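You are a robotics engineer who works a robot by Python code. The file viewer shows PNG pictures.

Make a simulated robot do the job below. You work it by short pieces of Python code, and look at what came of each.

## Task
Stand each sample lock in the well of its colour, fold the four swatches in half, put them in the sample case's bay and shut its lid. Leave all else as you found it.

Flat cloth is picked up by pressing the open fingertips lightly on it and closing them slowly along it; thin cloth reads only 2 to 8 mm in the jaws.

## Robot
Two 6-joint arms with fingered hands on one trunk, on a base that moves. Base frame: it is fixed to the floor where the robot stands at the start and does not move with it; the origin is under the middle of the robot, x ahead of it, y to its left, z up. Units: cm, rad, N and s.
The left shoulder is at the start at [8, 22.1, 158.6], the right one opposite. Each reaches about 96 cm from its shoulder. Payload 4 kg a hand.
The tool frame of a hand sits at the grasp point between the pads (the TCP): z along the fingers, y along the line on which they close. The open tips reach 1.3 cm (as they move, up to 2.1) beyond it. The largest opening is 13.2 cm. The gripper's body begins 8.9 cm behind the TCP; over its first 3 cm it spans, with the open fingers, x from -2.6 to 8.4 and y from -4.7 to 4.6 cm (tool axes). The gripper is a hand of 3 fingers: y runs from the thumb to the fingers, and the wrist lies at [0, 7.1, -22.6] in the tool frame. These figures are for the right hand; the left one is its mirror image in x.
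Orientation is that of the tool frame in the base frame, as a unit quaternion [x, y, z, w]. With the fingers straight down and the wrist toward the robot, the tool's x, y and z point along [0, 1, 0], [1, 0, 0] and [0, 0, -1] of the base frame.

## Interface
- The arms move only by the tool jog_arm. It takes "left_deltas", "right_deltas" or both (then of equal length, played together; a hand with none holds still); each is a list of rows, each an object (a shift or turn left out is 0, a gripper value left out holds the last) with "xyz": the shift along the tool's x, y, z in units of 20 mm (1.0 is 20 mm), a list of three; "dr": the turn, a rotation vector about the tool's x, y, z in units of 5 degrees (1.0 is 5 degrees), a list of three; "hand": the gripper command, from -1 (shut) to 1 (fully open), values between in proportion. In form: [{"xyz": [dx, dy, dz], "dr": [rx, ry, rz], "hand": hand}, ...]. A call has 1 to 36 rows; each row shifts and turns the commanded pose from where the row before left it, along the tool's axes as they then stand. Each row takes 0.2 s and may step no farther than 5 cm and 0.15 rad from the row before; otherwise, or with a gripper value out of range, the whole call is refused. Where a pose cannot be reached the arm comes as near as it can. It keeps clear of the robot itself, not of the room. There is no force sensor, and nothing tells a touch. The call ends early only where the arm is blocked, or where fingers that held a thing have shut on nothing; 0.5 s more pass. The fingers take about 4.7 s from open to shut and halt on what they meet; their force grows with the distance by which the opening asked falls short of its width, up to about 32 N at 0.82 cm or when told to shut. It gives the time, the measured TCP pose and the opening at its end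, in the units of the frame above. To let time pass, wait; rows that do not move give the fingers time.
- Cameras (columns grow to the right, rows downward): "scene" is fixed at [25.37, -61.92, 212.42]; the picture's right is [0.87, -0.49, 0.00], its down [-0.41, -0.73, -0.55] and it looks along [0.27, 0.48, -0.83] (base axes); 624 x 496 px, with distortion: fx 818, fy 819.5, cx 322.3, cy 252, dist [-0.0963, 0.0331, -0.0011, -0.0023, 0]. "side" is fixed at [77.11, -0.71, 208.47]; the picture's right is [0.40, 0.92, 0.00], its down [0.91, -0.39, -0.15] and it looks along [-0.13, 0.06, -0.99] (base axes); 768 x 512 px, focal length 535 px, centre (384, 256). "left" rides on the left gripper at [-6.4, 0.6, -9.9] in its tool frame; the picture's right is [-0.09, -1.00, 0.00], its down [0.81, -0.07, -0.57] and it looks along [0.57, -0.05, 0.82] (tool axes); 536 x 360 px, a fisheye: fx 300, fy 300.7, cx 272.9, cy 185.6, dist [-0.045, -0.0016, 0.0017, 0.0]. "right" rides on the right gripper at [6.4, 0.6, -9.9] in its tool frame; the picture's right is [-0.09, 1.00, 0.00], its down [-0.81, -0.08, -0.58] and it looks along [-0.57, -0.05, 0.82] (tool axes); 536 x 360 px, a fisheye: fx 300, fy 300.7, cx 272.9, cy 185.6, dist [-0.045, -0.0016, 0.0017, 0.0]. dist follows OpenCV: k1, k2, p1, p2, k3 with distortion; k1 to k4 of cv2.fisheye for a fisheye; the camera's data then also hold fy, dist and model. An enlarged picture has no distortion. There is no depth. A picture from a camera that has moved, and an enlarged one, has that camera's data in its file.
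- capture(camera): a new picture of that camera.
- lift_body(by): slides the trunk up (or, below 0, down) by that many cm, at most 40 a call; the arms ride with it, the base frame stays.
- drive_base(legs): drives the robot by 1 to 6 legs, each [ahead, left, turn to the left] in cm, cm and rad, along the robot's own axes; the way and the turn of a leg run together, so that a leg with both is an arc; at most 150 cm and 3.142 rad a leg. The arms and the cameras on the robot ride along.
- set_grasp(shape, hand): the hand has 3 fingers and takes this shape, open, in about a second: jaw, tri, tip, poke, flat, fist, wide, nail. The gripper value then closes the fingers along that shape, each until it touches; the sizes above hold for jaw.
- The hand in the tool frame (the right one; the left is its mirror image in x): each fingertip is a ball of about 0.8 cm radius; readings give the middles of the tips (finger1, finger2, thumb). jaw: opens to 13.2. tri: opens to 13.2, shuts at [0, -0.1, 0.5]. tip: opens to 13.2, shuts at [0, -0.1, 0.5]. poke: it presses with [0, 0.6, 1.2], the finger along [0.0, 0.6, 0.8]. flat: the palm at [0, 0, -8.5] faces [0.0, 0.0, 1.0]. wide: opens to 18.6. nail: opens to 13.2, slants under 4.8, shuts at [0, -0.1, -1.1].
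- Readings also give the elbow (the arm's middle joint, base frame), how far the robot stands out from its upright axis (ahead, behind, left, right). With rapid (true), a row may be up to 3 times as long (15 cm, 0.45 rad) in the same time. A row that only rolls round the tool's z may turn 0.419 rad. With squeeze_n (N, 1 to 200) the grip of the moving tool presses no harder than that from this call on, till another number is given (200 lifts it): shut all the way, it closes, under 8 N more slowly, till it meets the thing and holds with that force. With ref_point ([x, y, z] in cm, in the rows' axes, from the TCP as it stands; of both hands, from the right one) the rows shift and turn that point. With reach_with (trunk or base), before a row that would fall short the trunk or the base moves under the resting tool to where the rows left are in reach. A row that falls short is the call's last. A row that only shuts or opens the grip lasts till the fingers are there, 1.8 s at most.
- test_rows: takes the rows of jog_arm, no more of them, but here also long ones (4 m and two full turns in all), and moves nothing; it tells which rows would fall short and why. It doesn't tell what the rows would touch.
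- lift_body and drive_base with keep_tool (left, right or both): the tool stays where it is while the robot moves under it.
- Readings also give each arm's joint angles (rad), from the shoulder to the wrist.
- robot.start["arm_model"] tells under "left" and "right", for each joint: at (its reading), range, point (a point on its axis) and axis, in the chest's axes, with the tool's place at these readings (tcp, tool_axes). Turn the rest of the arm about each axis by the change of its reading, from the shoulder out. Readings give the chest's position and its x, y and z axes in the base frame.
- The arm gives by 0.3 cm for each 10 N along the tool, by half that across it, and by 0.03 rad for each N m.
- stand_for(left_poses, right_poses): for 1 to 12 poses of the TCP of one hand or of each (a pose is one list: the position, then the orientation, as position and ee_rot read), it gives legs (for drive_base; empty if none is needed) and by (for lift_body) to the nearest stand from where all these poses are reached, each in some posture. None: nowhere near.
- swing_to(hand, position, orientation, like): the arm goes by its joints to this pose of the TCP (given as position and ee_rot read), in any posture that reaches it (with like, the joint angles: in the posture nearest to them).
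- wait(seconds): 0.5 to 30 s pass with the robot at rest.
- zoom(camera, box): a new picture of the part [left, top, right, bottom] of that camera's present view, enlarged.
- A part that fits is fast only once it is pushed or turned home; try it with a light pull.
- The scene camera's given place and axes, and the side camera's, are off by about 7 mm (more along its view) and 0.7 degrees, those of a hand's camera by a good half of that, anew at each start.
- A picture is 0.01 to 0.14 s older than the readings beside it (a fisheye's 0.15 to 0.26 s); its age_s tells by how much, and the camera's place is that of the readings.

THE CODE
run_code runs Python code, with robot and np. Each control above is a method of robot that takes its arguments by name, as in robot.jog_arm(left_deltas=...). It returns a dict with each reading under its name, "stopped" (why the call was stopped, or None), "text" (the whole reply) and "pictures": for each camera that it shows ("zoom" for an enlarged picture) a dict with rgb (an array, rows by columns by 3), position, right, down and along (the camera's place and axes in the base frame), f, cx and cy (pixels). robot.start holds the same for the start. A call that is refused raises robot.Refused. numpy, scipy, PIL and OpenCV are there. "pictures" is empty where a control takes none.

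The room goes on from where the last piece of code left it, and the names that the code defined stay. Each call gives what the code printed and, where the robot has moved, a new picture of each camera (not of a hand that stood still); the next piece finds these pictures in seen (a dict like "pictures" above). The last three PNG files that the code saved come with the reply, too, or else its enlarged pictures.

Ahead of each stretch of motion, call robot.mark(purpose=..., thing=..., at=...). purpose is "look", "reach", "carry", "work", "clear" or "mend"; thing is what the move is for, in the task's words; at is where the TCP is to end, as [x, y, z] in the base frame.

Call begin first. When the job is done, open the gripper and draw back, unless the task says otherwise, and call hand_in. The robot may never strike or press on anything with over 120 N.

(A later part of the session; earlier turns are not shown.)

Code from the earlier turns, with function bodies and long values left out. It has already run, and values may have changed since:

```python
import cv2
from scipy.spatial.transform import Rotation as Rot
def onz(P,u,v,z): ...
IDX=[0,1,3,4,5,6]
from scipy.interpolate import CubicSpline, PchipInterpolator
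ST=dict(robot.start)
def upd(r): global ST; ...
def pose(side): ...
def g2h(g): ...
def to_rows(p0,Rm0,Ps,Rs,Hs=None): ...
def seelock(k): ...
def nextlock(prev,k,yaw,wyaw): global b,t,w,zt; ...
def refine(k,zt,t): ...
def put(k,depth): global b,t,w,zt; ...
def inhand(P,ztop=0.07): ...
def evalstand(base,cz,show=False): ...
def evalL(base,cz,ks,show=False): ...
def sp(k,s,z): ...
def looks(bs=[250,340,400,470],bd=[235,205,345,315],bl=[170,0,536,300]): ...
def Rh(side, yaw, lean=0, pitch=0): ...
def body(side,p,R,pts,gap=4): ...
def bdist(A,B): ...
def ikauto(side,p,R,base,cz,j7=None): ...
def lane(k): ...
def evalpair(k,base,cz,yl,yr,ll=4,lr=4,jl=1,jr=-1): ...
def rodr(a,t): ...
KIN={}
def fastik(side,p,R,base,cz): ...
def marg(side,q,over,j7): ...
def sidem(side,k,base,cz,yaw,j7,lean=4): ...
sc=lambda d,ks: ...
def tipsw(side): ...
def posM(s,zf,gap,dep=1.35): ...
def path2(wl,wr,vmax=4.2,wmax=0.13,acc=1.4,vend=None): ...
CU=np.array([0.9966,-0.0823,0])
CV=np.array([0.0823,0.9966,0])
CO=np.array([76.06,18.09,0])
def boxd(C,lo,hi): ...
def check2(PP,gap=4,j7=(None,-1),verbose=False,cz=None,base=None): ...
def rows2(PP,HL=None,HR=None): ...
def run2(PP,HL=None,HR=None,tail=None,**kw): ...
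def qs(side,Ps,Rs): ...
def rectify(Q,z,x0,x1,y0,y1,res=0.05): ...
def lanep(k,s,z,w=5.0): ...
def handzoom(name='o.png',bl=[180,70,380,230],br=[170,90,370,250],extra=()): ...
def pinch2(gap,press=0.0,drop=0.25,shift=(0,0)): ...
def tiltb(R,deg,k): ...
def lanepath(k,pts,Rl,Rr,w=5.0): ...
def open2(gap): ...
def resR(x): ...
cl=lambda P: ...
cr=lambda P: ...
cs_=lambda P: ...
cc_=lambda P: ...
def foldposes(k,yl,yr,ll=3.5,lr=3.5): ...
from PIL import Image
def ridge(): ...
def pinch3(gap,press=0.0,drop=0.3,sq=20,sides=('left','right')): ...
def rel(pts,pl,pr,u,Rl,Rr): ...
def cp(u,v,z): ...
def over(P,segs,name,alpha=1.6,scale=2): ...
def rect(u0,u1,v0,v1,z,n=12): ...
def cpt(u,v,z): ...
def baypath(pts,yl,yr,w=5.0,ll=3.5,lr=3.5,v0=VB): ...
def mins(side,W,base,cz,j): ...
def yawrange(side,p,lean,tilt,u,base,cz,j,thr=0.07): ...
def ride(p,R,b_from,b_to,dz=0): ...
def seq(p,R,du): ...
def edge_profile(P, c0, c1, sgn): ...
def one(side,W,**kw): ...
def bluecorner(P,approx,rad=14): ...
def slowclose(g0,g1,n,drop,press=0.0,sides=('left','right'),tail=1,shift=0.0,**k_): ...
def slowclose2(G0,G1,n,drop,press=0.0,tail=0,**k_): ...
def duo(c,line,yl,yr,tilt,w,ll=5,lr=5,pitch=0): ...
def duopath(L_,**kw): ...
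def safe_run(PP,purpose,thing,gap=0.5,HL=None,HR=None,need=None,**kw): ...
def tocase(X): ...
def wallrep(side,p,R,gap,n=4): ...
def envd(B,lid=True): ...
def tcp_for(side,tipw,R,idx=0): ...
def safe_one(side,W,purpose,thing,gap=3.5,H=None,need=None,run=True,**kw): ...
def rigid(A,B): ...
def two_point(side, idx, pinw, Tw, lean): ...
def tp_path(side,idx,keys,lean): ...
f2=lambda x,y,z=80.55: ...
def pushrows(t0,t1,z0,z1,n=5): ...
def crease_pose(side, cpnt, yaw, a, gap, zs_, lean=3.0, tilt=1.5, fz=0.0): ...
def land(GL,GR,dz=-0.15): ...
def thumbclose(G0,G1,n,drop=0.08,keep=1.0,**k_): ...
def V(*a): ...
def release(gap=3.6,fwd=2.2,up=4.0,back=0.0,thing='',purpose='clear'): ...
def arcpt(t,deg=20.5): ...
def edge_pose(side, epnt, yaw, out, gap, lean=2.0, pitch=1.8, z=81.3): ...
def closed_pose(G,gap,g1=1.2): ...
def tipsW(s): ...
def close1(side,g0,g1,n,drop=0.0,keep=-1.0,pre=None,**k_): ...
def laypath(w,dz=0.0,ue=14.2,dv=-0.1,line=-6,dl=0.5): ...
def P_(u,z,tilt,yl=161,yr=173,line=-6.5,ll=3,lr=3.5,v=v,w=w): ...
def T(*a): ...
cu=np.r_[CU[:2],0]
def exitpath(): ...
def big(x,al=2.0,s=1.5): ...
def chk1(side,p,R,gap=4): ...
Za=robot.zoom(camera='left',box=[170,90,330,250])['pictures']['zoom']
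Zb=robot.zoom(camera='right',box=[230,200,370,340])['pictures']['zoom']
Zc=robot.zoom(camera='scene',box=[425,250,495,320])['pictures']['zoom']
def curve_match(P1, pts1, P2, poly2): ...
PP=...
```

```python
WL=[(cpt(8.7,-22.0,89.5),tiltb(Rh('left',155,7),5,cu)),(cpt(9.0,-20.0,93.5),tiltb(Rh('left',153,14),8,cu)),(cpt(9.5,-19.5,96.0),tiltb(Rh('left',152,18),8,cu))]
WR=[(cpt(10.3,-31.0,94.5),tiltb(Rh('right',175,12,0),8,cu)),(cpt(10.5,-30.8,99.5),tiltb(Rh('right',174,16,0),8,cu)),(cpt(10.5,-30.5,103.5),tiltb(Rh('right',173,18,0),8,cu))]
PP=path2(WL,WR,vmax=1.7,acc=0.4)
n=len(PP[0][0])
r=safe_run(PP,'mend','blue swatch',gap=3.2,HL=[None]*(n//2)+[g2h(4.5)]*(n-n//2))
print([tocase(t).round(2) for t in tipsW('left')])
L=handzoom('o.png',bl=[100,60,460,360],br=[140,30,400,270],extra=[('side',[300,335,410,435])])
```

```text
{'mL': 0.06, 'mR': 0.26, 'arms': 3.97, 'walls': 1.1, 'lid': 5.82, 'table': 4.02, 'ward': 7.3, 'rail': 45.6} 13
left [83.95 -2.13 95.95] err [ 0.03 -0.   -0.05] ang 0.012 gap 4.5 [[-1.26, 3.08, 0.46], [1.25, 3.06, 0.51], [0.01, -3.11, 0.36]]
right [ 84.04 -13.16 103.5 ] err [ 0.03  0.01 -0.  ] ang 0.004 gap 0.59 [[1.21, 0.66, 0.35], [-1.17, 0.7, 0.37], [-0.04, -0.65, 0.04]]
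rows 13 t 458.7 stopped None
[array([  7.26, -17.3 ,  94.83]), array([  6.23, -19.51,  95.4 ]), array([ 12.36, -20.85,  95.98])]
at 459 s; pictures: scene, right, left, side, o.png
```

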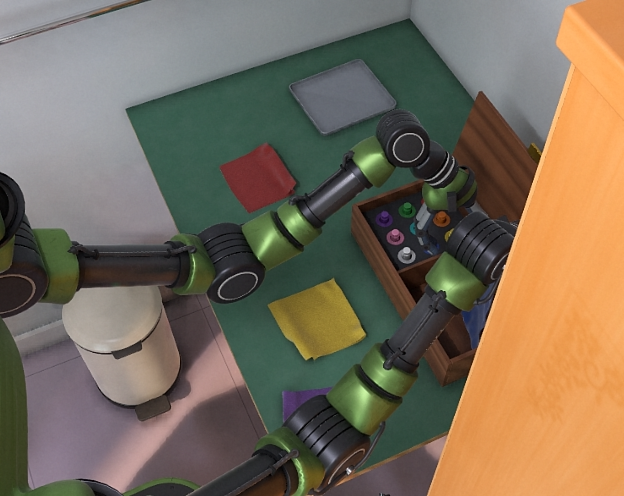

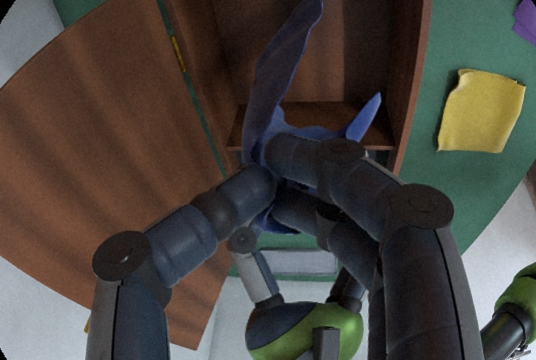

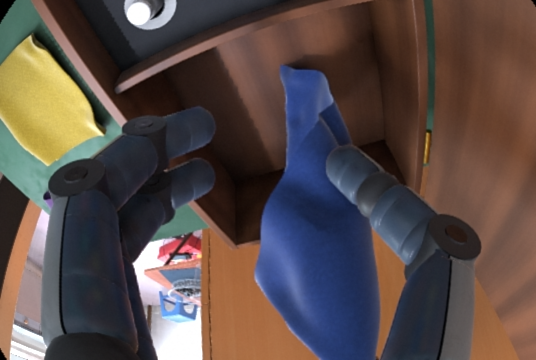

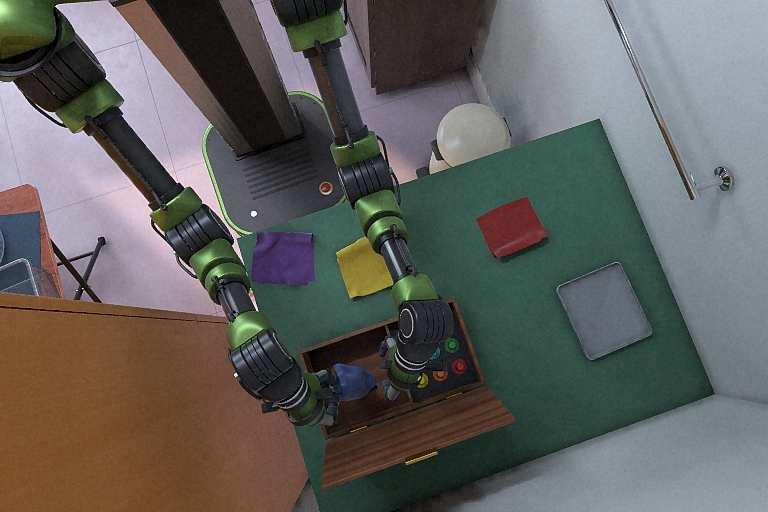

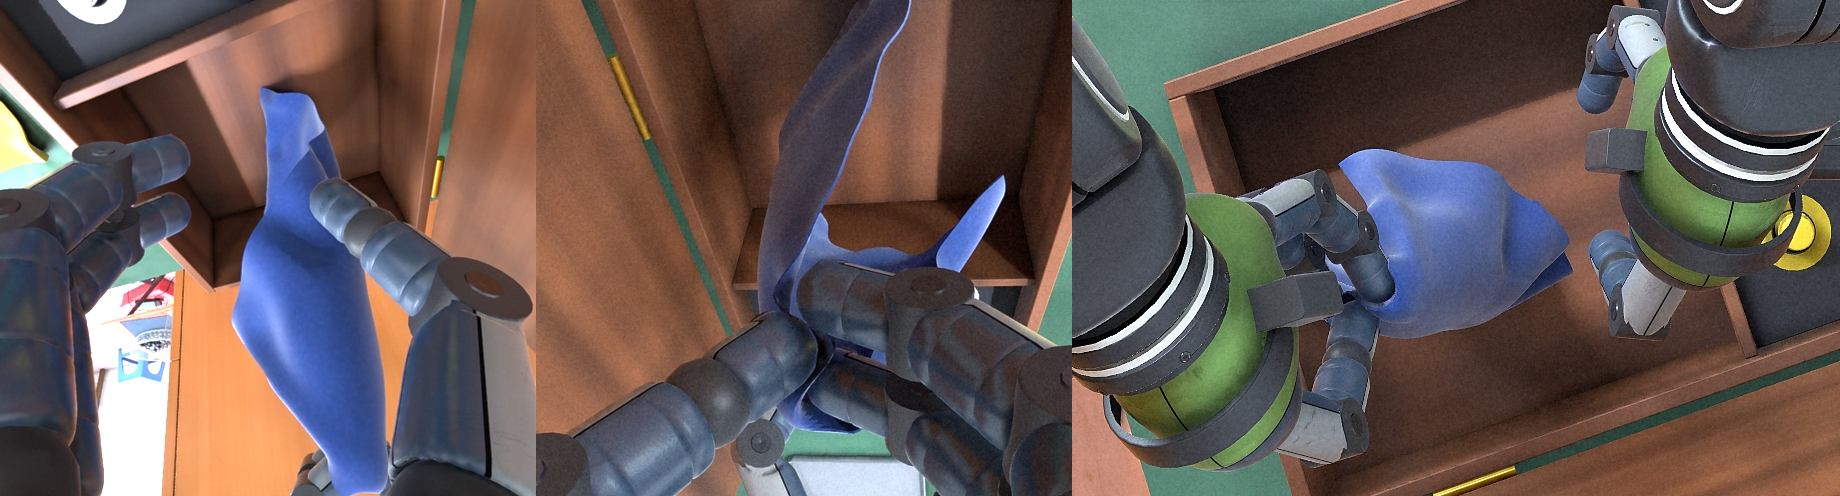

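```python
A,B,C=cl(L[0]),cr(L[1]),cs_(L[2])
print('corner',T((B,468,176),(C,266,163)))
for ln,yaw in ((-15,165),(-22,160),(-25,155)):
    WL=[(cpt(9.5,-18.0,97.0),tiltb(Rh('left',150,30),10,cu))]
    WR=[(cpt(10.5,-31.0,104.0),tiltb(Rh('right',yaw,ln,0),8,cu))]
    PP=path2(WL,WR,vmax=1.7,acc=0.4,wmax=0.1);print(ln,yaw,check2(PP,gap=4.5),len(PP[0][0]))
```

```text
corner (array([  5.54, -30.09,  96.76]), ([0.01, 0.01],))
-15 165 {'mL': 0.13, 'mR': 0.21, 'arms': 8.3, 'walls': 5.14, 'lid': 7.3, 'table': 14.08, 'ward': 7.53, 'rail': 42.63} 10
-22 160 {'mL': 0.13, 'mR': 0.03, 'arms': 7.09, 'walls': 5.13, 'lid': 7.3, 'table': 14.08, 'ward': 7.51, 'rail': 42.63} 12
-25 155 {'mL': 0.13, 'mR': -0.09, 'arms': 5.97, 'walls': 5.13, 'lid': 7.3, 'table': 14.08, 'ward': 7.51, 'rail': 42.63} 13
at 459 s; pictures: none, as the robot has not moved
```

```python
for ln in (-18,-25,-32):
  for yaw in (155,165,175):
    print(ln,yaw,[(u,z,tl,chk1('right',cpt(u,-31,z),tiltb(Rh('right',yaw,ln,0),tl,cu),1)[0].item()) for u,z in ((10.5,104),(8,103)) for tl in (5,12,20)])
print(chk1('right',cpt(10.5,-31,104),tiltb(Rh('right',155,-25,0),8,cu),1))
```

```text
-18 155 [(10.5, 104, 5, -0.02), (10.5, 104, 12, 0.13), (10.5, 104, 20, 0.28), (8, 103, 5, 0.13), (8, 103, 12, 0.27), (8, 103, 20, 0.43)]
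-18 165 [(10.5, 104, 5, 0.1), (10.5, 104, 12, 0.24), (10.5, 104, 20, 0.39), (8, 103, 5, 0.24), (8, 103, 12, 0.33), (8, 103, 20, 0.37)]
-18 175 [(10.5, 104, 5, 0.17), (10.5, 104, 12, 0.18), (10.5, 104, 20, 0.21), (8, 103, 5, 0.14), (8, 103, 12, 0.16), (8, 103, 20, 0.19)]
-25 155 [(10.5, 104, 5, -0.15), (10.5, 104, 12, -0.01), (10.5, 104, 20, 0.13), (8, 103, 5, -0.01), (8, 103, 12, 0.13), (8, 103, 20, 0.27)]
-25 165 [(10.5, 104, 5, -0.02), (10.5, 104, 12, 0.12), (10.5, 104, 20, 0.26), (8, 103, 5, 0.13), (8, 103, 12, 0.26), (8, 103, 20, 0.38)]
-25 175 [(10.5, 104, 5, 0.12), (10.5, 104, 12, 0.19), (10.5, 104, 20, 0.23), (8, 103, 5, 0.14), (8, 103, 12, 0.16), (8, 103, 20, 0.2)]
-32 155 [(10.5, 104, 5, -0.28), (10.5, 104, 12, -0.16), (10.5, 104, 20, -0.02), (8, 103, 5, -0.14), (8, 103, 12, -0.02), (8, 103, 20, 0.12)]
-32 165 [(10.5, 104, 5, -0.13), (10.5, 104, 12, -0.01), (10.5, 104, 20, 0.12), (8, 103, 5, 0.01), (8, 103, 12, 0.13), (8, 103, 20, 0.26)]
-32 175 [(10.5, 104, 5, 0.03), (10.5, 104, 12, 0.15), (10.5, 104, 20, 0.26), (8, 103, 5, 0.15), (8, 103, 12, 0.17), (8, 103, 20, 0.22)]
(np.float64(-0.09), array([-0.5 ,  1.45,  0.  ,  0.24, -0.86, -1.41, -2.36]), [(8.5, 'lid', 't_mid'), (9.65, 'lid', 't_base'), (9.99, 'lid', 't_dist')])
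at 459 s; pictures: none, as the robot has not moved
```

```python
WL=[(cpt(8.0,-17.0,98.5),tiltb(Rh('left',150,30),10,cu))]
WR=[(cpt(8.3,-31.0,104.0),tiltb(Rh('right',162,-24,0),9,cu))]
PP=path2(WL,WR,vmax=1.7,acc=0.4,wmax=0.1)
r=safe_run(PP,'mend','blue swatch',gap=4.5)
L=handzoom('o.png',bl=[100,60,460,360],br=[140,30,400,270],extra=[('side',[300,335,410,435])])
```

```text
{'mL': 0.13, 'mR': 0.17, 'arms': 6.67, 'walls': 5.16, 'lid': 7.33, 'table': 14.1, 'ward': 7.53, 'rail': 41.52} 12
left [82.64  0.5  98.47] err [ 0.01  0.01 -0.03] ang 0.012 gap 4.5 [[-1.26, 3.08, 0.46], [1.25, 3.06, 0.51], [0.01, -3.11, 0.36]]
right [ 81.79 -13.49 104.07] err [ 0.01 -0.    0.07] ang 0.005 gap 0.59 [[1.21, 0.66, 0.35], [-1.17, 0.7, 0.37], [-0.04, -0.65, 0.04]]
rows 12 t 462.3 stopped None
at 463 s; pictures: scene, right, left, side, o.png
```

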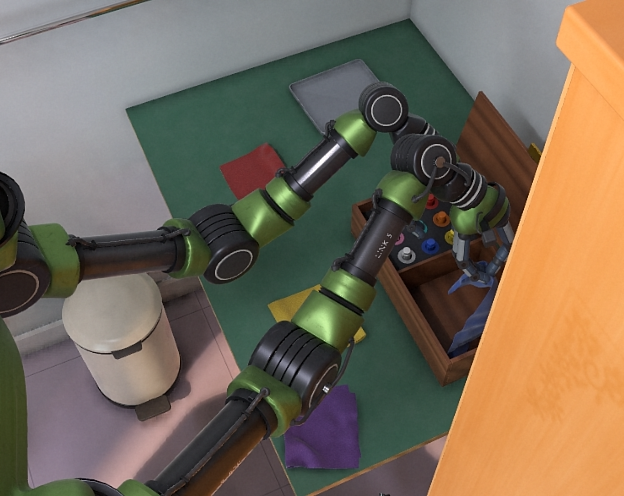

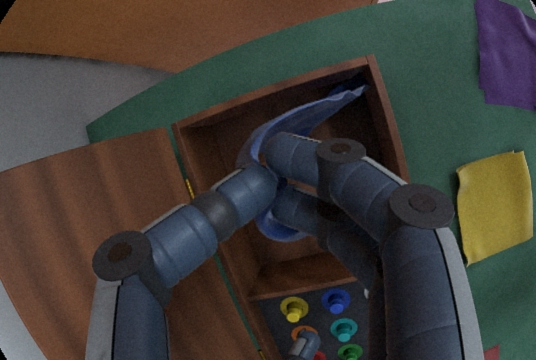

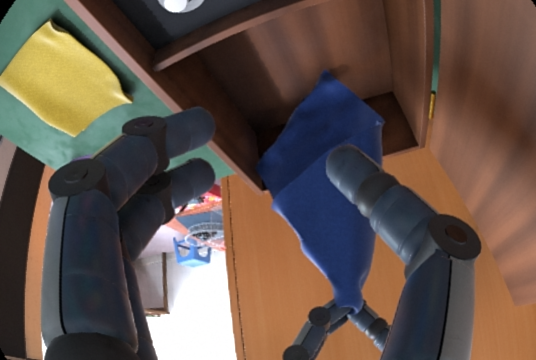

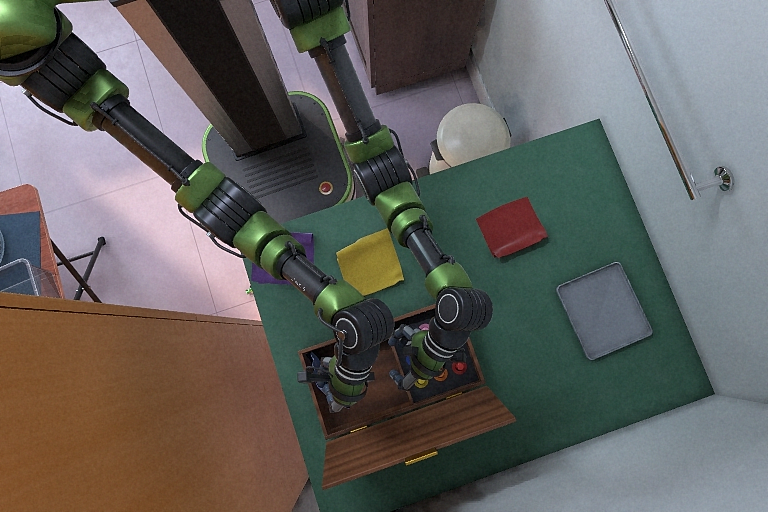

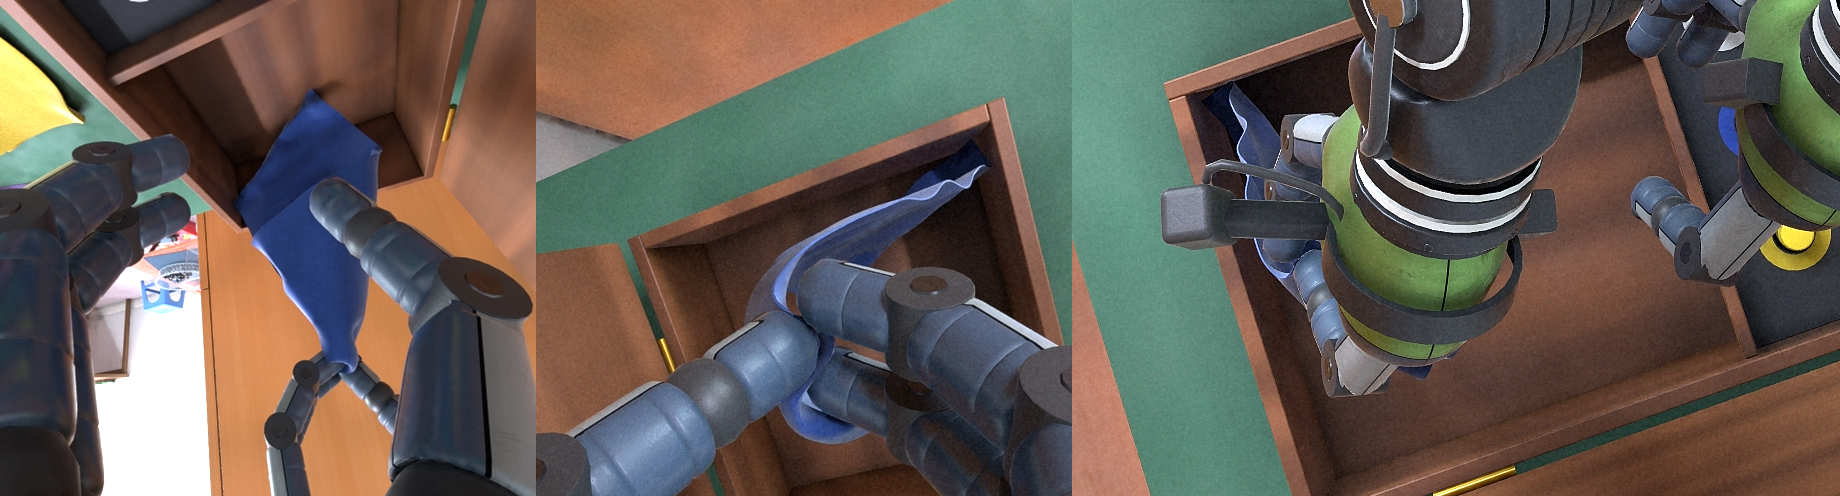

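```python
Za=robot.zoom(camera='left',box=[230,50,430,330])['pictures']['zoom'];Zc=robot.zoom(camera='scene',box=[430,240,530,360])['pictures']['zoom']
print(Za['rgb'].shape,Zc['rgb'].shape)
def big2(x,al=2.0,h=800):
    s=h/x['rgb'].shape[0];return cv2.resize(cv2.convertScaleAbs(x['rgb'],alpha=al),None,fx=s,fy=s,interpolation=cv2.INTER_CUBIC)[:h],s
a,sa=big2(Za,2.4);c,sc=big2(Zc,2.2);print(sa,sc,a.shape)
Image.fromarray(np.hstack([a,c])).save('o.png')
```

```text
(536, 536, 3) (497, 624, 3)
1.492537313432836 1.6096579476861168 (800, 800, 3)
at 464 s; pictures: o.png
```

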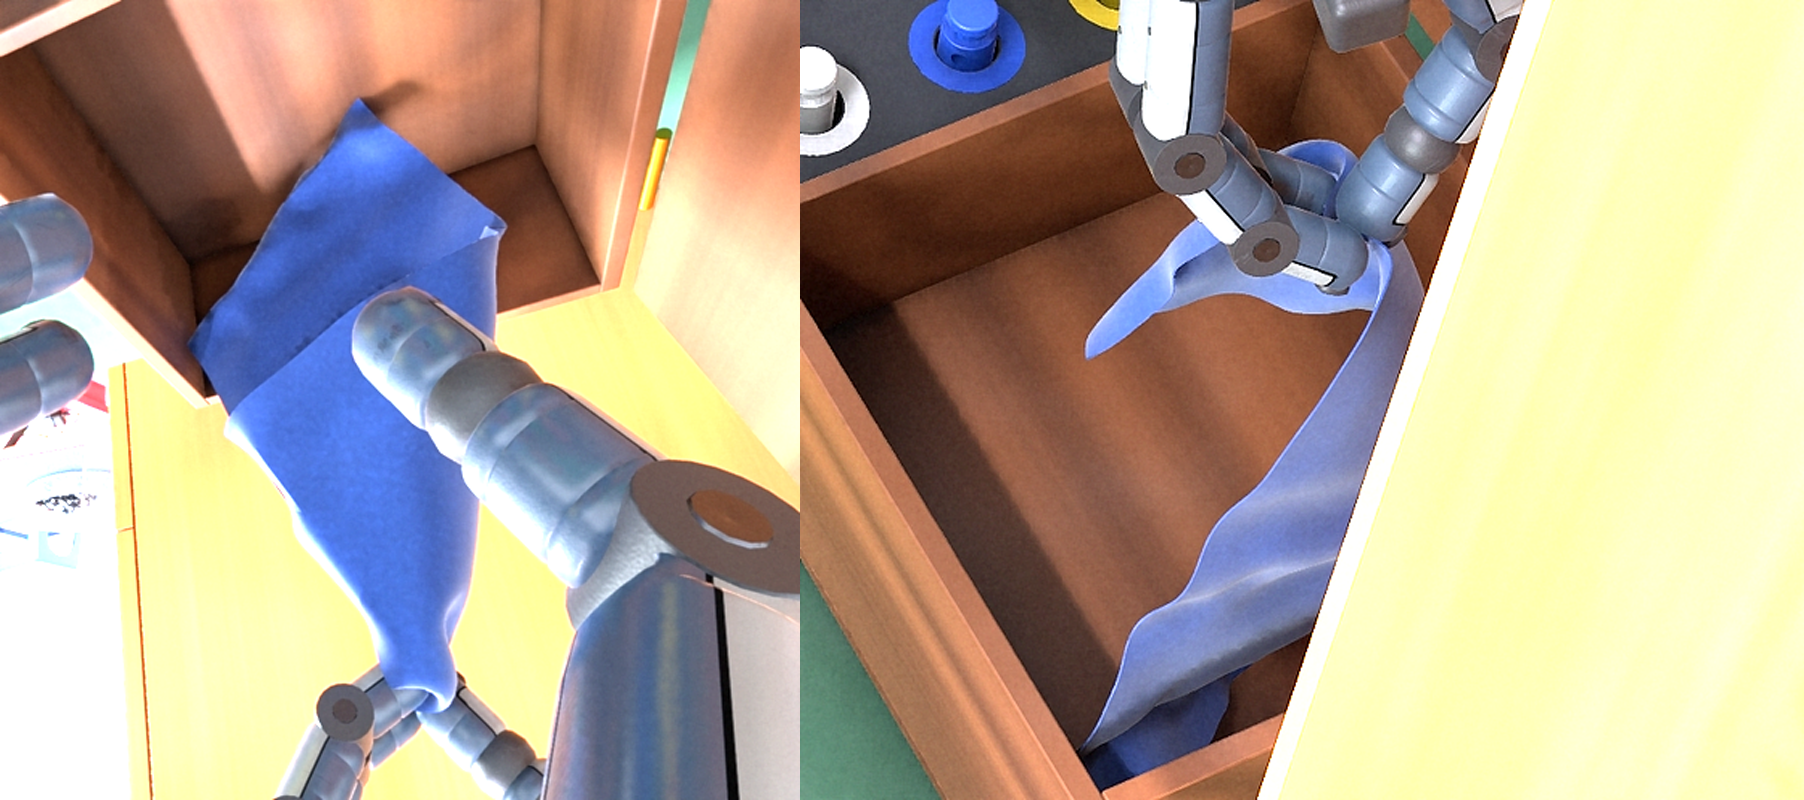

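```python
A=cl(Za);C=cc_(Zc)
f=lambda a,c:T((A,a[0]/sa,a[1]/sa),(C,(c[0]-800)/sc,c[1]/sc))
print('corner',f((225,432),(1087,358)))
print('short edge kink',f((297,515),(1176,267)))
sc_poly=[((x-800)/sc,y/sc) for x,y in [(1087,358),(1155,313),(1235,292),(1310,313),(1370,312)]]
for o in curve_match(A,[(x/sa,y/sa) for x,y in [(260,385),(310,350),(400,283),(450,255)]],C,sc_poly): print('long',o[1:])
sc_poly=[((x-800)/sc,y/sc) for x,y in [(1087,345),(1150,270),(1190,222),(1290,150),(1325,138)]]
for o in curve_match(A,[(x/sa,y/sa) for x,y in [(260,470),(297,520),(345,590),(383,660)]],C,sc_poly): print('short',o[1:])
B=cr(robot.zoom(camera='right',box=[140,30,400,270])['pictures']['zoom'])
print('low corner',tocase(onz(A,360/sa,97/sa,80.6)),'other',T((A,188/sa,343/sa),(B,438,140)))
```

```text
corner (array([  4.3 , -27.87,  95.18]), ([0.02, 0.02],))
short edge kink (array([  6.23, -28.05,  98.49]), ([0.04, 0.04],))
long (array([  5.93, -27.16,  94.19]), 0.0, array([201., 207.]))
long (array([  7.86, -26.8 ,  93.67]), 0.01, array([236., 190.]))
long (array([ 11.11, -27.14,  92.02]), 0.01, array([301., 190.]))
long (array([ 12.9 , -27.65,  91.23]), 0.0, array([342., 194.]))
short (array([  5.35, -27.59,  96.91]), 0.01, array([202., 186.]))
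short (array([  6.24, -27.64,  98.74]), 0.01, array([228., 155.]))
short (array([  7.18, -28.02, 100.96]), 0.02, array([261., 124.]))
short (array([  7.75, -28.64, 102.93]), 0.0, array([290., 104.]))
low corner [ 11.81 -29.81  80.6 ] other (array([  0.84, -35.94,  86.06]), ([0.41, 0.41],))
at 464 s; pictures: 741_zoom.png
```

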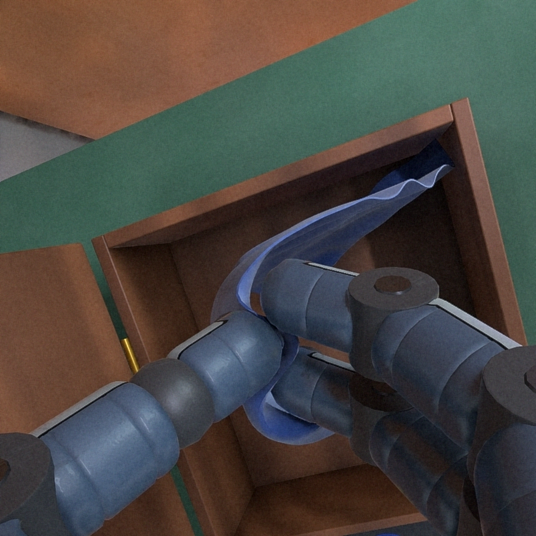

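```python
bs=ST['robot x, y, heading'];cz=ST['chest position'][2]
def yr(side,p,lean,tilt,j7,base=None,lo=60,hi=300):
    ok=[y for y in range(lo,hi,2) if marg(side,*fastik(side,p,tiltb(Rh(side,y,lean),tilt,cu),base or bs,cz)[:2],j7)>0.05]
    runs=[];
    for y in ok:
        if runs and y-runs[-1][1]==2: runs[-1][1]=y
        else: runs.append([y,y])
    return runs
for nm,p,ln,tl in [('bay low',cpt(13.5,-22,83),3,10),('bay low0',cpt(12.5,-22,83),3,0),('bay back',cpt(5,-22,93),4,12),('bay high',cpt(17,-22,105),4,30),('yellow',np.array([57,8.3,81.5]),3,0),('yellow hi',np.array([62,8.3,93]),3,3),('purple',np.array([50,-9.5,81.5]),3,0),('purple hi',np.array([56,-11,93]),3,3),('red',np.array([62.5,43.5,81.5]),3,0)]:
    print(nm,'L+',yr('left',p,ln,tl,1),'L-',yr('left',p,ln,tl,-1),'R-',yr('right',p-[1,9.3,0],ln,tl,-1),'R+',yr('right',p-[1,9.3,0],ln,tl,1))
```

```text
bay low L+ [[106, 160]] L- [[178, 246]] R- [[138, 186]] R+ [[202, 236]]
bay low0 L+ [[130, 158]] L- [[178, 224]] R- [[170, 186]] R+ [[202, 202]]
bay back L+ [[72, 156]] L- [[178, 268]] R- [[90, 186]] R+ [[208, 298]]
bay high L+ [[60, 160], [276, 298]] L- [[178, 298]] R- [[84, 182]] R+ [[84, 92], [202, 290]]
yellow L+ [[106, 164]] L- [[188, 254]] R- [[128, 206]] R+ [[230, 298]]
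yellow hi L+ [[126, 160]] L- [[190, 234]] R- [[136, 200]] R+ [[228, 286]]
purple L+ [[82, 138]] L- [[162, 226]] R- [[128, 190]] R+ [[214, 270]]
purple hi L+ [[104, 136]] L- [[166, 208]] R- [[144, 182]] R+ [[214, 242]]
red L+ [[124, 202]] L- [[226, 298]] R- [] R+ []
at 464 s; pictures: none, as the robot has not moved
```

```python
CV3=np.r_[CV[:2],0];CU3=np.r_[CU[:2],0];MC=np.c_[CU3,CV3,[0,0,1]]
def frame(z,y):
    z=np.array(z,float);z/=np.linalg.norm(z);y=np.array(y,float);y-=z*(y@z);y/=np.linalg.norm(y);return MC@np.c_[np.cross(y,z),y,z]
gp=cpt(6.55,-27.35,96.3)
pR,RR=pose('right');qR,ov,ptsR=fastik('right',pR,RR,bs,cz);BR=body('right',pR,RR,ptsR,0.5)
res=[]
for el in (10,20,26,35,45):
  for az in (-30,-15,0,10):
    for roll in (-60,-45,-30,-15,0,15):
        z=[np.cos(np.radians(el))*np.cos(np.radians(az)),np.cos(np.radians(el))*np.sin(np.radians(az)),-np.sin(np.radians(el))]
        R=frame(z,[0,-1,0])@Rot.from_euler('z',-roll,degrees=True).as_matrix()
        p=gp-R@[0,0,0.45];q,ov,pts=fastik('left',p,R,bs,cz);B=body('left',p,R,pts,4)
        res.append((el,az,roll,round(marg('left',q,ov,1),2),round(marg('left',q,ov,-1),2),round(bdist(B,BR),1),round(min(envd(B).values()),1),q.round(2),(MC.T@R[:,1]).round(2)))
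for r_ in res:
    if r_[0] in (20,35) and r_[1] in (-15,0): print(*r_)
```

```text
20 -15 -60 -1.8 0.79 3.6 3.4 [-0.32  0.22  0.    1.77 -1.21 -0.44 -1.48] [-0.42 -0.48 -0.77]
20 -15 -45 -1.93 0.79 4.6 4.0 [-0.35  0.24  0.    1.78 -1.14 -0.64 -1.35] [-0.41 -0.69 -0.6 ]
20 -15 -30 -2.05 0.78 5.2 4.8 [-0.37  0.27  0.    1.78 -1.06 -0.83 -1.23] [-0.37 -0.84 -0.39]
20 -15 -15 0.78 0.78 3.7 5.4 [-0.38  0.3   0.    1.79 -0.96 -1.02 -1.11] [-0.31 -0.94 -0.16]
20 -15 0 0.77 0.77 2.4 5.8 [-0.38  0.33  0.    1.79 -0.86 -1.19 -0.99] [-0.23 -0.97  0.09]
20 -15 15 0.67 0.67 1.4 6.3 [-0.37  0.37  0.    1.79 -0.73 -1.34 -0.85] [-0.13 -0.94  0.33]
20 0 -60 -1.93 0.87 2.9 3.3 [-0.43  0.27  0.    1.69 -1.53 -0.72 -1.35] [-0.3  -0.5  -0.81]
20 0 -45 -2.06 0.89 4.1 3.8 [-0.46  0.3   0.    1.68 -1.46 -0.9  -1.22] [-0.24 -0.71 -0.66]
20 0 -30 0.9 0.9 4.7 4.6 [-0.48  0.33  0.    1.67 -1.37 -1.07 -1.09] [-0.17 -0.87 -0.47]
20 0 -15 0.77 0.77 3.4 5.6 [-0.48  0.37  0.    1.66 -1.26 -1.23 -0.96] [-0.09 -0.97 -0.24]
20 0 0 0.63 0.63 2.2 5.9 [-0.48  0.4   0.    1.67 -1.14 -1.38 -0.82] [ 0. -1.  0.]
20 0 15 0.51 0.51 1.2 6.0 [-0.47  0.43  0.    1.67 -1.01 -1.5  -0.68] [ 0.09 -0.97  0.24]
35 -15 -60 -1.26 0.74 2.8 4.4 [-0.32  0.32  0.    1.82 -0.7  -0.74 -2.03] [-0.59 -0.49 -0.64]
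35 -15 -45 -1.51 0.76 2.0 4.9 [-0.35  0.35  0.    1.81 -0.79 -0.92 -1.77] [-0.54 -0.69 -0.48]
35 -15 -30 -1.72 0.78 0.6 5.5 [-0.37  0.39  0.    1.79 -0.82 -1.12 -1.57] [-0.44 -0.85 -0.3 ]
35 -15 -15 -1.9 0.71 -0.8 6.4 [-0.38  0.43  0.    1.77 -0.8  -1.3  -1.38] [-0.32 -0.94 -0.09]
35 -15 0 -2.07 0.53 -1.9 7.3 [-0.37  0.48  0.    1.74 -0.75 -1.48 -1.21] [-0.17 -0.98  0.12]
35 -15 15 0.37 0.37 -2.4 7.4 [-0.36  0.52  0.    1.72 -0.67 -1.64 -1.03] [-0.01 -0.94  0.33]
35 0 -60 -1.41 0.81 1.9 4.3 [-0.42  0.35  0.    1.75 -1.06 -0.86 -1.87] [-0.5  -0.5  -0.71]
35 0 -45 -1.64 0.84 1.3 4.7 [-0.45  0.39  0.    1.72 -1.11 -1.05 -1.64] [-0.41 -0.71 -0.58]
35 0 -30 -1.83 0.78 0.7 5.3 [-0.46  0.43  0.    1.69 -1.11 -1.23 -1.45] [-0.29 -0.87 -0.41]
35 0 -15 -2.01 0.6 0.4 6.2 [-0.46  0.48  0.    1.66 -1.07 -1.41 -1.27] [-0.15 -0.97 -0.21]
35 0 0 0.44 0.44 -0.2 7.1 [-0.46  0.52  0.    1.64 -1.01 -1.57 -1.1 ] [ 0. -1.  0.]
35 0 15 0.3 0.3 -1.0 7.5 [-0.45  0.56  0.    1.62 -0.91 -1.71 -0.91] [ 0.15 -0.97  0.21]
at 464 s; pictures: none, as the robot has not moved
```

```python
def fkR(side,q):
    K=KIN[side];A=K['ax'];c,s=np.cos(bs[2]),np.sin(bs[2]);C=np.array([[c,-s,0],[s,c,0],[0,0,1]])
    return C@rodr(A[0],q[0])@rodr(A[1],q[1]+q[3])@rodr(A[4],q[4])@rodr(A[5],q[5])@rodr(A[6],q[6])@K['R']
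el,az,roll=24,-3,-22
z=[np.cos(np.radians(el))*np.cos(np.radians(az)),np.cos(np.radians(el))*np.sin(np.radians(az)),-np.sin(np.radians(el))]
RG=frame(z,[0,-1,0])@Rot.from_euler('z',-roll,degrees=True).as_matrix();pG=gp-RG@[0,0,0.45];pPre=pG-5.5*RG[:,2]
pL,RL=pose('left');q0=fastik('left',pL,RL,bs,cz)[0];q1=fastik('left',pPre,RG,bs,cz)[0]
print(q0,q1,tocase(pPre),np.abs(fkR('left',q0)-RL).max())
def trace(side,Ps,Rs,gap,other,verbose=True):
    K=KIN[side];prev=ST[side+'_joint angles'][6];out=[]
    for p,R in zip(Ps,Rs):
        q,ov,pts=fastik(side,p,R,bs,cz);q[6]+=2*np.pi*np.round((prev-q[6])/(2*np.pi));prev=q[6]
        m=min(np.minimum(q-K['lo'],K['hi']-q)[IDX].min(),-ov/15);B=body(side,p,R,pts,gap);e=envd(B)
        Lc=np.c_[(B[0]-CO)@CU,(B[0]-CO)@CV,B[0][:,2]];dc=(boxd(Lc,(4,-36,80),(14,-26.5,104))-B[1]).min()
        out.append((m,bdist(B,other),min(e.values()),dc))
        if verbose: print(tocase(p).round(1),q.round(2),np.round(out[-1],2),min(e,key=e.get))
    return np.min(out,axis=0).round(2)
ts=np.linspace(0,1,9)[1:]
pos=PchipInterpolator([0,0.3,0.65,1],np.array([pL,cpt(2,-12,99),cpt(-3,-17,98.5),pPre]))
W=[(pos(t),fkR('left',q0+(q1-q0)*t)) for t in ts];W[-1]=(pPre,RG)
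PP=one('left',W,vmax=3.5,acc=1.2,wmax=0.145)
print(len(PP[0][0]));print(trace('left',*PP[0],4.5,BR))
```

```text
[ 0.11  0.91  0.    1.17  0.77 -1.47  2.86] [-0.5   0.27  0.    1.91 -1.18 -1.23 -1.24] [  1.12 -27.07  98.72] 1.1899766341638696e-05
38
[  7.9 -16.8  98.5] [ 0.11  0.9   0.    1.19  0.76 -1.48  2.84] [0.17 6.74 7.35 7.31] walls
[  7.5 -16.3  98.5] [ 0.1   0.89  0.    1.23  0.73 -1.5   2.79] [0.21 6.34 7.46 7.71] walls
[  6.9 -15.5  98.6] [ 0.09  0.86  0.    1.31  0.68 -1.54  2.71] [0.29 5.12 7.65 8.01] walls
[  6.3 -14.8  98.7] [ 0.07  0.83  0.    1.39  0.63 -1.58  2.62] [0.39 3.84 7.91 7.92] walls
[  5.7 -14.1  98.8] [ 0.05  0.8   0.    1.48  0.57 -1.61  2.52] [0.39 2.73 8.11 7.75] walls
[  5.1 -13.6  98.8] [ 0.03  0.76  0.    1.55  0.51 -1.64  2.41] [0.37 1.86 8.13 7.5 ] walls
[  4.5 -13.1  98.9] [ 0.01  0.73  0.    1.62  0.45 -1.67  2.3 ] [0.34 1.29 8.22 7.29] walls
[  4.  -12.6  98.9] [-0.01  0.7   0.    1.68  0.4  -1.69  2.19] [0.31 1.18 8.36 7.13] walls
[  3.4 -12.2  99. ] [-0.03  0.65  0.    1.75  0.34 -1.71  2.07] [0.3  1.52 8.52 6.94] walls
[  2.9 -12.1  99. ] [-0.06  0.61  0.    1.81  0.28 -1.71  1.94] [0.3  1.52 8.46 6.68] walls
[  2.4 -12.2  99. ] [-0.09  0.57  0.    1.85  0.21 -1.72  1.82] [0.29 1.31 8.2  6.5 ] walls
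[  1.9 -12.2  99. ] [-0.12  0.53  0.    1.9   0.15 -1.71  1.69] [0.29 1.67 7.93 6.6 ] walls
[  1.4 -12.3  99. ] [-0.14  0.48  0.    1.94  0.09 -1.7   1.57] [0.3  1.76 7.66 6.96] walls
[  0.9 -12.4  99. ] [-0.16  0.43  0.    1.98  0.03 -1.68  1.44] [0.32 2.12 7.4  7.51] walls
[  0.4 -12.5  98.9] [-0.18  0.38  0.    2.02 -0.02 -1.66  1.31] [0.35 2.24 7.13 8.15] walls
[ -0.2 -12.8  98.9] [-0.21  0.34  0.    2.04 -0.08 -1.64  1.18] [0.36 2.19 6.73 8.04] walls
[ -0.8 -13.2  98.8] [-0.23  0.29  0.    2.07 -0.14 -1.62  1.06] [0.39 2.51 6.35 8.39] walls
[ -1.3 -13.7  98.8] [-0.25  0.24  0.    2.09 -0.19 -1.58  0.94] [0.43 3.19 6.08 9.16] walls
[ -1.7 -14.2  98.7] [-0.26  0.2   0.    2.11 -0.24 -1.54  0.82] [ 0.46  3.46  5.91 10.2 ] walls
[ -2.1 -14.7  98.6] [-0.27  0.17  0.    2.12 -0.29 -1.51  0.7 ] [ 0.44  3.71  5.86 11.18] walls
[ -2.5 -15.2  98.6] [-0.28  0.13  0.    2.13 -0.35 -1.49  0.58] [ 0.43  4.13  5.89 11.43] walls
[ -2.8 -15.7  98.5] [-0.29  0.1   0.    2.14 -0.39 -1.45  0.46] [ 0.43  4.67  5.97 10.74] walls
[ -3.  -16.3  98.5] [-0.29  0.08  0.    2.14 -0.44 -1.41  0.34] [ 0.42  5.28  6.03 10.05] walls
[ -3.  -16.8  98.5] [-0.3   0.07  0.    2.14 -0.48 -1.39  0.22] [0.42 5.65 6.07 9.31] walls
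[ -2.9 -17.4  98.5] [-0.3   0.06  0.    2.14 -0.53 -1.37  0.1 ] [0.43 5.8  6.15 8.59] walls
[ -2.8 -18.   98.5] [-0.3   0.05  0.    2.14 -0.58 -1.35 -0.03] [0.43 5.92 6.27 7.94] walls
[ -2.7 -18.6  98.5] [-0.31  0.05  0.    2.13 -0.62 -1.32 -0.15] [0.43 5.98 6.44 7.34] walls
[ -2.6 -19.2  98.5] [-0.31  0.05  0.    2.13 -0.66 -1.29 -0.27] [0.44 5.94 6.65 6.81] walls
[ -2.4 -20.   98.5] [-0.33  0.06  0.    2.12 -0.72 -1.29 -0.39] [0.44 5.35 6.95 6.24] walls
[ -2.2 -20.8  98.5] [-0.34  0.08  0.    2.11 -0.77 -1.29 -0.5 ] [0.46 4.67 7.28 5.69] walls
[ -1.8 -21.6  98.5] [-0.36  0.1   0.    2.1  -0.83 -1.27 -0.62] [0.47 3.93 7.6  5.13] walls
[ -1.4 -22.5  98.6] [-0.38  0.12  0.    2.08 -0.88 -1.26 -0.74] [0.49 3.16 7.94 4.39] walls
[ -1.  -23.4  98.6] [-0.4   0.14  0.    2.06 -0.94 -1.26 -0.85] [0.51 2.08 8.15 3.81] walls
[ -0.6 -24.3  98.6] [-0.43  0.18  0.    2.02 -1.01 -1.26 -0.96] [0.54 0.94 7.72 3.31] walls
[  0.  -25.3  98.6] [-0.46  0.21  0.    1.98 -1.07 -1.26 -1.07] [ 0.58 -0.03  7.33  2.76] walls
[  0.6 -26.2  98.7] [-0.48  0.25  0.    1.94 -1.13 -1.25 -1.16] [ 0.62 -0.67  7.04  2.22] walls
[  1.  -26.8  98.7] [-0.5   0.27  0.    1.92 -1.17 -1.24 -1.22] [ 0.65 -0.92  6.88  1.86] walls
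[  1.1 -27.1  98.7] [-0.5   0.27  0.    1.91 -1.18 -1.23 -1.24] [ 0.66 -0.99  6.82  1.72] walls
[ 0.17 -0.99  5.86  1.72]
at 464 s; pictures: none, as the robot has not moved
```

```python
def mk(el,az,roll):
    z=[np.cos(np.radians(el))*np.cos(np.radians(az)),np.cos(np.radians(el))*np.sin(np.radians(az)),-np.sin(np.radians(el))]
    return frame(z,[0,-1,0])@Rot.from_euler('z',-roll,degrees=True).as_matrix()
for el in (12,16,20):
  for az in (-20,-12,-5):
    for roll in (-35,-22):
        R=mk(el,az,roll);o=[]
        for d in (5,0):
            p=gp-R@[0,0,0.45+d];q,ov,pts=fastik('left',p,R,bs,cz);B=body('left',p,R,pts,4.5);o+=[round(bdist(B,BR),1),round(min(envd(B).values()),1)]
        print(el,az,roll,o,q.round(2))
```

```text
12 -20 -35 [np.float64(6.4), np.float64(4.7), np.float64(5.5), np.float64(3.3)] [-0.32  0.2   0.    1.75 -1.24 -0.56 -1.03]
12 -20 -22 [np.float64(6.6), np.float64(5.5), np.float64(5.2), np.float64(3.4)] [-0.33  0.22  0.    1.77 -1.08 -0.71 -1.  ]
12 -12 -35 [np.float64(6.2), np.float64(4.6), np.float64(5.3), np.float64(3.6)] [-0.39  0.23  0.    1.71 -1.42 -0.73 -0.94]
12 -12 -22 [np.float64(5.7), np.float64(5.3), np.float64(5.2), np.float64(4.0)] [-0.4   0.25  0.    1.73 -1.27 -0.87 -0.89]
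12 -5 -35 [np.float64(6.0), np.float64(4.5), np.float64(5.2), np.float64(3.5)] [-0.44  0.26  0.    1.66 -1.53 -0.88 -0.9 ]
12 -5 -22 [np.float64(4.7), np.float64(5.2), np.float64(5.1), np.float64(4.3)] [-0.45  0.28  0.    1.67 -1.39 -1.   -0.83]
16 -20 -35 [np.float64(6.1), np.float64(5.3), np.float64(5.5), np.float64(4.0)] [-0.32  0.22  0.    1.78 -1.07 -0.62 -1.21]
16 -20 -22 [np.float64(5.5), np.float64(6.0), np.float64(5.1), np.float64(4.2)] [-0.33  0.24  0.    1.79 -0.97 -0.79 -1.14]
16 -12 -35 [np.float64(5.4), np.float64(5.2), np.float64(5.3), np.float64(4.0)] [-0.39  0.24  0.    1.74 -1.28 -0.77 -1.09]
16 -12 -22 [np.float64(3.8), np.float64(5.9), np.float64(5.1), np.float64(4.7)] [-0.4   0.27  0.    1.75 -1.17 -0.92 -1.02]
16 -5 -35 [np.float64(4.4), np.float64(5.0), np.float64(5.1), np.float64(3.9)] [-0.44  0.27  0.    1.69 -1.41 -0.9  -1.04]
16 -5 -22 [np.float64(3.0), np.float64(5.7), np.float64(5.1), np.float64(4.7)] [-0.45  0.3   0.    1.7  -1.3  -1.04 -0.95]
20 -20 -35 [np.float64(5.3), np.float64(5.9), np.float64(5.5), np.float64(4.5)] [-0.32  0.25  0.    1.8  -0.95 -0.7  -1.36]
20 -20 -22 [np.float64(3.7), np.float64(6.5), np.float64(5.0), np.float64(5.0)] [-0.34  0.27  0.    1.81 -0.88 -0.87 -1.25]
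20 -12 -35 [np.float64(3.5), np.float64(5.7), np.float64(5.2), np.float64(4.4)] [-0.39  0.27  0.    1.76 -1.16 -0.82 -1.23]
20 -12 -22 [np.float64(2.0), np.float64(6.4), np.float64(4.1), np.float64(5.1)] [-0.4   0.29  0.    1.77 -1.08 -0.98 -1.13]
20 -5 -35 [np.float64(2.6), np.float64(5.6), np.float64(5.0), np.float64(4.3)] [-0.44  0.29  0.    1.72 -1.31 -0.93 -1.17]
20 -5 -22 [np.float64(1.1), np.float64(6.2), np.float64(3.8), np.float64(5.2)] [-0.45  0.32  0.    1.71 -1.23 -1.08 -1.06]
at 464 s; pictures: none, as the robot has not moved
```

```python
RG=mk(18,-9,-28);pG=gp-RG@[0,0,0.45];pPre=pG-5.0*RG[:,2]
q1=fastik('left',pPre,RG,bs,cz)[0]
pos=PchipInterpolator([0,0.25,0.62,1],np.array([pL,cpt(4.5,-9.5,97.5),cpt(-2.0,-14.5,97.0),pPre]))
W=[(pos(t),fkR('left',q0+(q1-q0)*t)) for t in ts];W[-1]=(pPre,RG)
PP=one('left',W,vmax=3.5,acc=1.0,wmax=0.19)
print(len(PP[0][0]));print(trace('left',*PP[0],4.5,BR))
rows=to_rows(pL,RL,*PP[0]);print(robot.test_rows(left_deltas=rows)['text'])
```

```text
31
[  7.9 -16.6  98.4] [ 0.11  0.9   0.    1.18  0.76 -1.48  2.83] [0.17 6.89 7.29 7.49] walls
[  7.7 -15.7  98.3] [ 0.11  0.89  0.    1.23  0.73 -1.5   2.77] [0.23 6.81 7.25 8.32] walls
[  7.3 -14.3  98.2] [ 0.1   0.86  0.    1.3   0.68 -1.53  2.68] [0.32 6.05 7.24 9.16] walls
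[  6.8 -12.8  98. ] [ 0.09  0.82  0.    1.4   0.61 -1.57  2.55] [0.44 5.04 7.3  9.63] walls
[  6.2 -11.6  97.9] [ 0.07  0.77  0.    1.5   0.53 -1.59  2.41] [0.42 4.06 7.13 9.75] walls
[  5.7 -10.7  97.8] [ 0.05  0.72  0.    1.58  0.46 -1.61  2.26] [0.4  3.28 7.03 9.72] walls
[ 5.2 -9.9 97.6] [ 0.02  0.67  0.    1.67  0.38 -1.62  2.11] [0.38 3.1  7.01 9.67] walls
[ 4.7 -9.5 97.5] [-0.01  0.61  0.    1.74  0.3  -1.62  1.96] [0.39 3.55 7.08 8.99] walls
[ 4.  -9.6 97.4] [-0.04  0.55  0.    1.81  0.22 -1.61  1.8 ] [0.4  3.45 6.75 8.37] walls
[ 3.3 -9.8 97.4] [-0.08  0.49  0.    1.87  0.14 -1.59  1.65] [0.42 3.77 6.34 8.33] walls
[  2.5 -10.2  97.3] [-0.12  0.42  0.    1.93  0.06 -1.56  1.49] [0.45 4.28 5.95 8.49] walls
[  1.7 -10.5  97.2] [-0.15  0.35  0.    1.97 -0.02 -1.51  1.34] [0.49 4.71 5.56 8.26] walls
[  0.8 -11.   97.2] [-0.18  0.28  0.    2.01 -0.09 -1.48  1.19] [0.53 4.82 4.82 7.92] walls
[ -0.  -11.6  97.1] [-0.2   0.22  0.    2.04 -0.17 -1.43  1.04] [0.53 5.65 4.27 8.55] walls
[ -0.7 -12.2  97.1] [-0.22  0.16  0.    2.06 -0.23 -1.36  0.89] [0.51 6.32 3.94 9.65] walls
[ -1.2 -12.8  97. ] [-0.23  0.11  0.    2.07 -0.3  -1.31  0.74] [ 0.5   7.01  3.77 10.68] walls
[ -1.7 -13.4  97. ] [-0.24  0.07  0.    2.07 -0.36 -1.26  0.6 ] [ 0.49  7.88  3.77 11.76] walls
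[ -2.  -14.1  97. ] [-0.24  0.04  0.    2.08 -0.42 -1.21  0.45] [ 0.49  8.9   3.83 11.75] walls
[ -2.  -14.8  97. ] [-0.24  0.02  0.    2.07 -0.48 -1.15  0.3 ] [ 0.5   9.78  3.85 10.71] walls
[ -1.9 -15.5  97. ] [-0.24  0.01  0.    2.06 -0.54 -1.12  0.15] [ 0.5  10.2   3.96  9.63] walls
[ -1.8 -16.4  97.1] [-0.24 -0.    0.    2.06 -0.6  -1.08  0.01] [ 0.51 10.51  4.18  8.6 ] walls
[ -1.7 -17.3  97.1] [-0.24 -0.    0.    2.06 -0.65 -1.04 -0.14] [ 0.51 10.35  4.51  7.64] walls
[ -1.5 -18.3  97.2] [-0.25  0.    0.    2.05 -0.71 -1.02 -0.29] [0.51 9.61 4.99 6.71] walls
[ -1.3 -19.4  97.3] [-0.27  0.02  0.    2.05 -0.78 -1.01 -0.43] [0.52 8.7  5.59 5.79] walls
[ -1.  -20.6  97.4] [-0.29  0.03  0.    2.04 -0.85 -1.   -0.57] [0.53 8.   6.3  4.97] walls
[ -0.6 -21.9  97.5] [-0.32  0.06  0.    2.03 -0.92 -0.98 -0.72] [0.54 7.5  7.1  4.15] walls
[ -0.1 -23.2  97.6] [-0.35  0.09  0.    2.01 -1.   -0.99 -0.85] [0.56 6.16 6.65 3.34] walls
[  0.4 -24.5  97.8] [-0.39  0.12  0.    1.98 -1.08 -0.99 -0.99] [0.59 4.79 6.27 2.76] walls
[  1.  -25.6  97.9] [-0.42  0.15  0.    1.95 -1.14 -0.99 -1.09] [0.62 3.85 6.02 2.27] walls
[  1.3 -26.3  98. ] [-0.44  0.17  0.    1.93 -1.18 -0.98 -1.15] [0.64 3.34 5.81 1.94] walls
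[  1.4 -26.5  98. ] [-0.44  0.18  0.    1.92 -1.19 -0.98 -1.18] [0.64 3.15 5.74 1.81] walls
[0.17 3.1  3.77 1.81]
every row is in reach
left fingertips at the last pose, as now bent (base frame): [[74.5, -10.6, 95.6], [74.9, -11.8, 97.6], [76.7, -5.9, 99.1]]
at 464 s; pictures: scene, side
```

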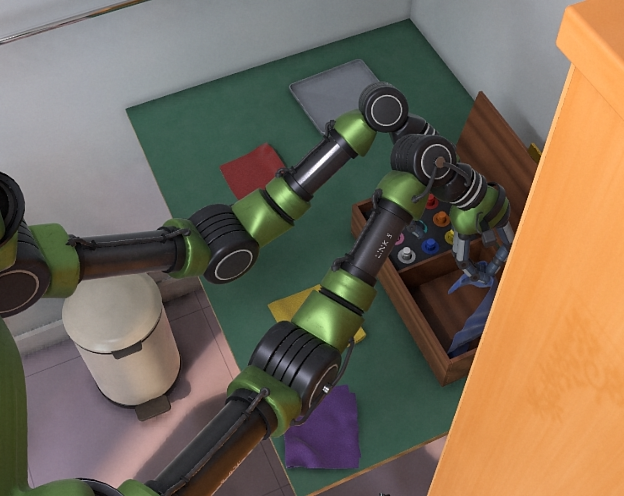

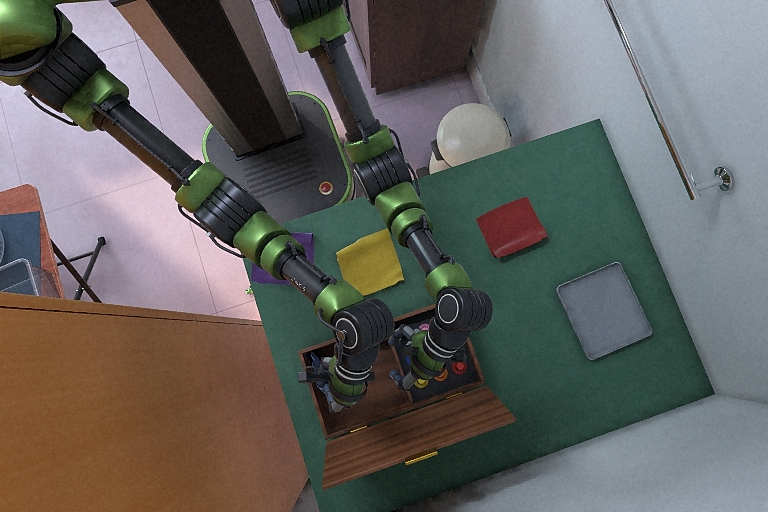

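```python
robot.mark(purpose='mend',thing='blue swatch',at=[float(x) for x in pPre])
r=upd(robot.jog_arm(left_deltas=rows,rapid=True));p,R=pose('left')
print(tocase(p),p-pPre,Rot.from_matrix(R@RG.T).magnitude(),ST['left_joint angles'],r['stopped'],ST['clock'],ST['right_finger_gap'])
L=handzoom('o.png',bl=[130,40,430,330],br=[140,30,400,270],extra=[('scene',[420,230,520,340])])
```

```text
[  1.43 -26.61  98.03] [-0.01 -0.07  0.05] 0.002898248109502557 [-0.457, 0.175, 0.0, 1.944, -1.197, -0.991, -1.187] None 470.5 0.59
at 470 s; pictures: scene, left, side, o.png
```

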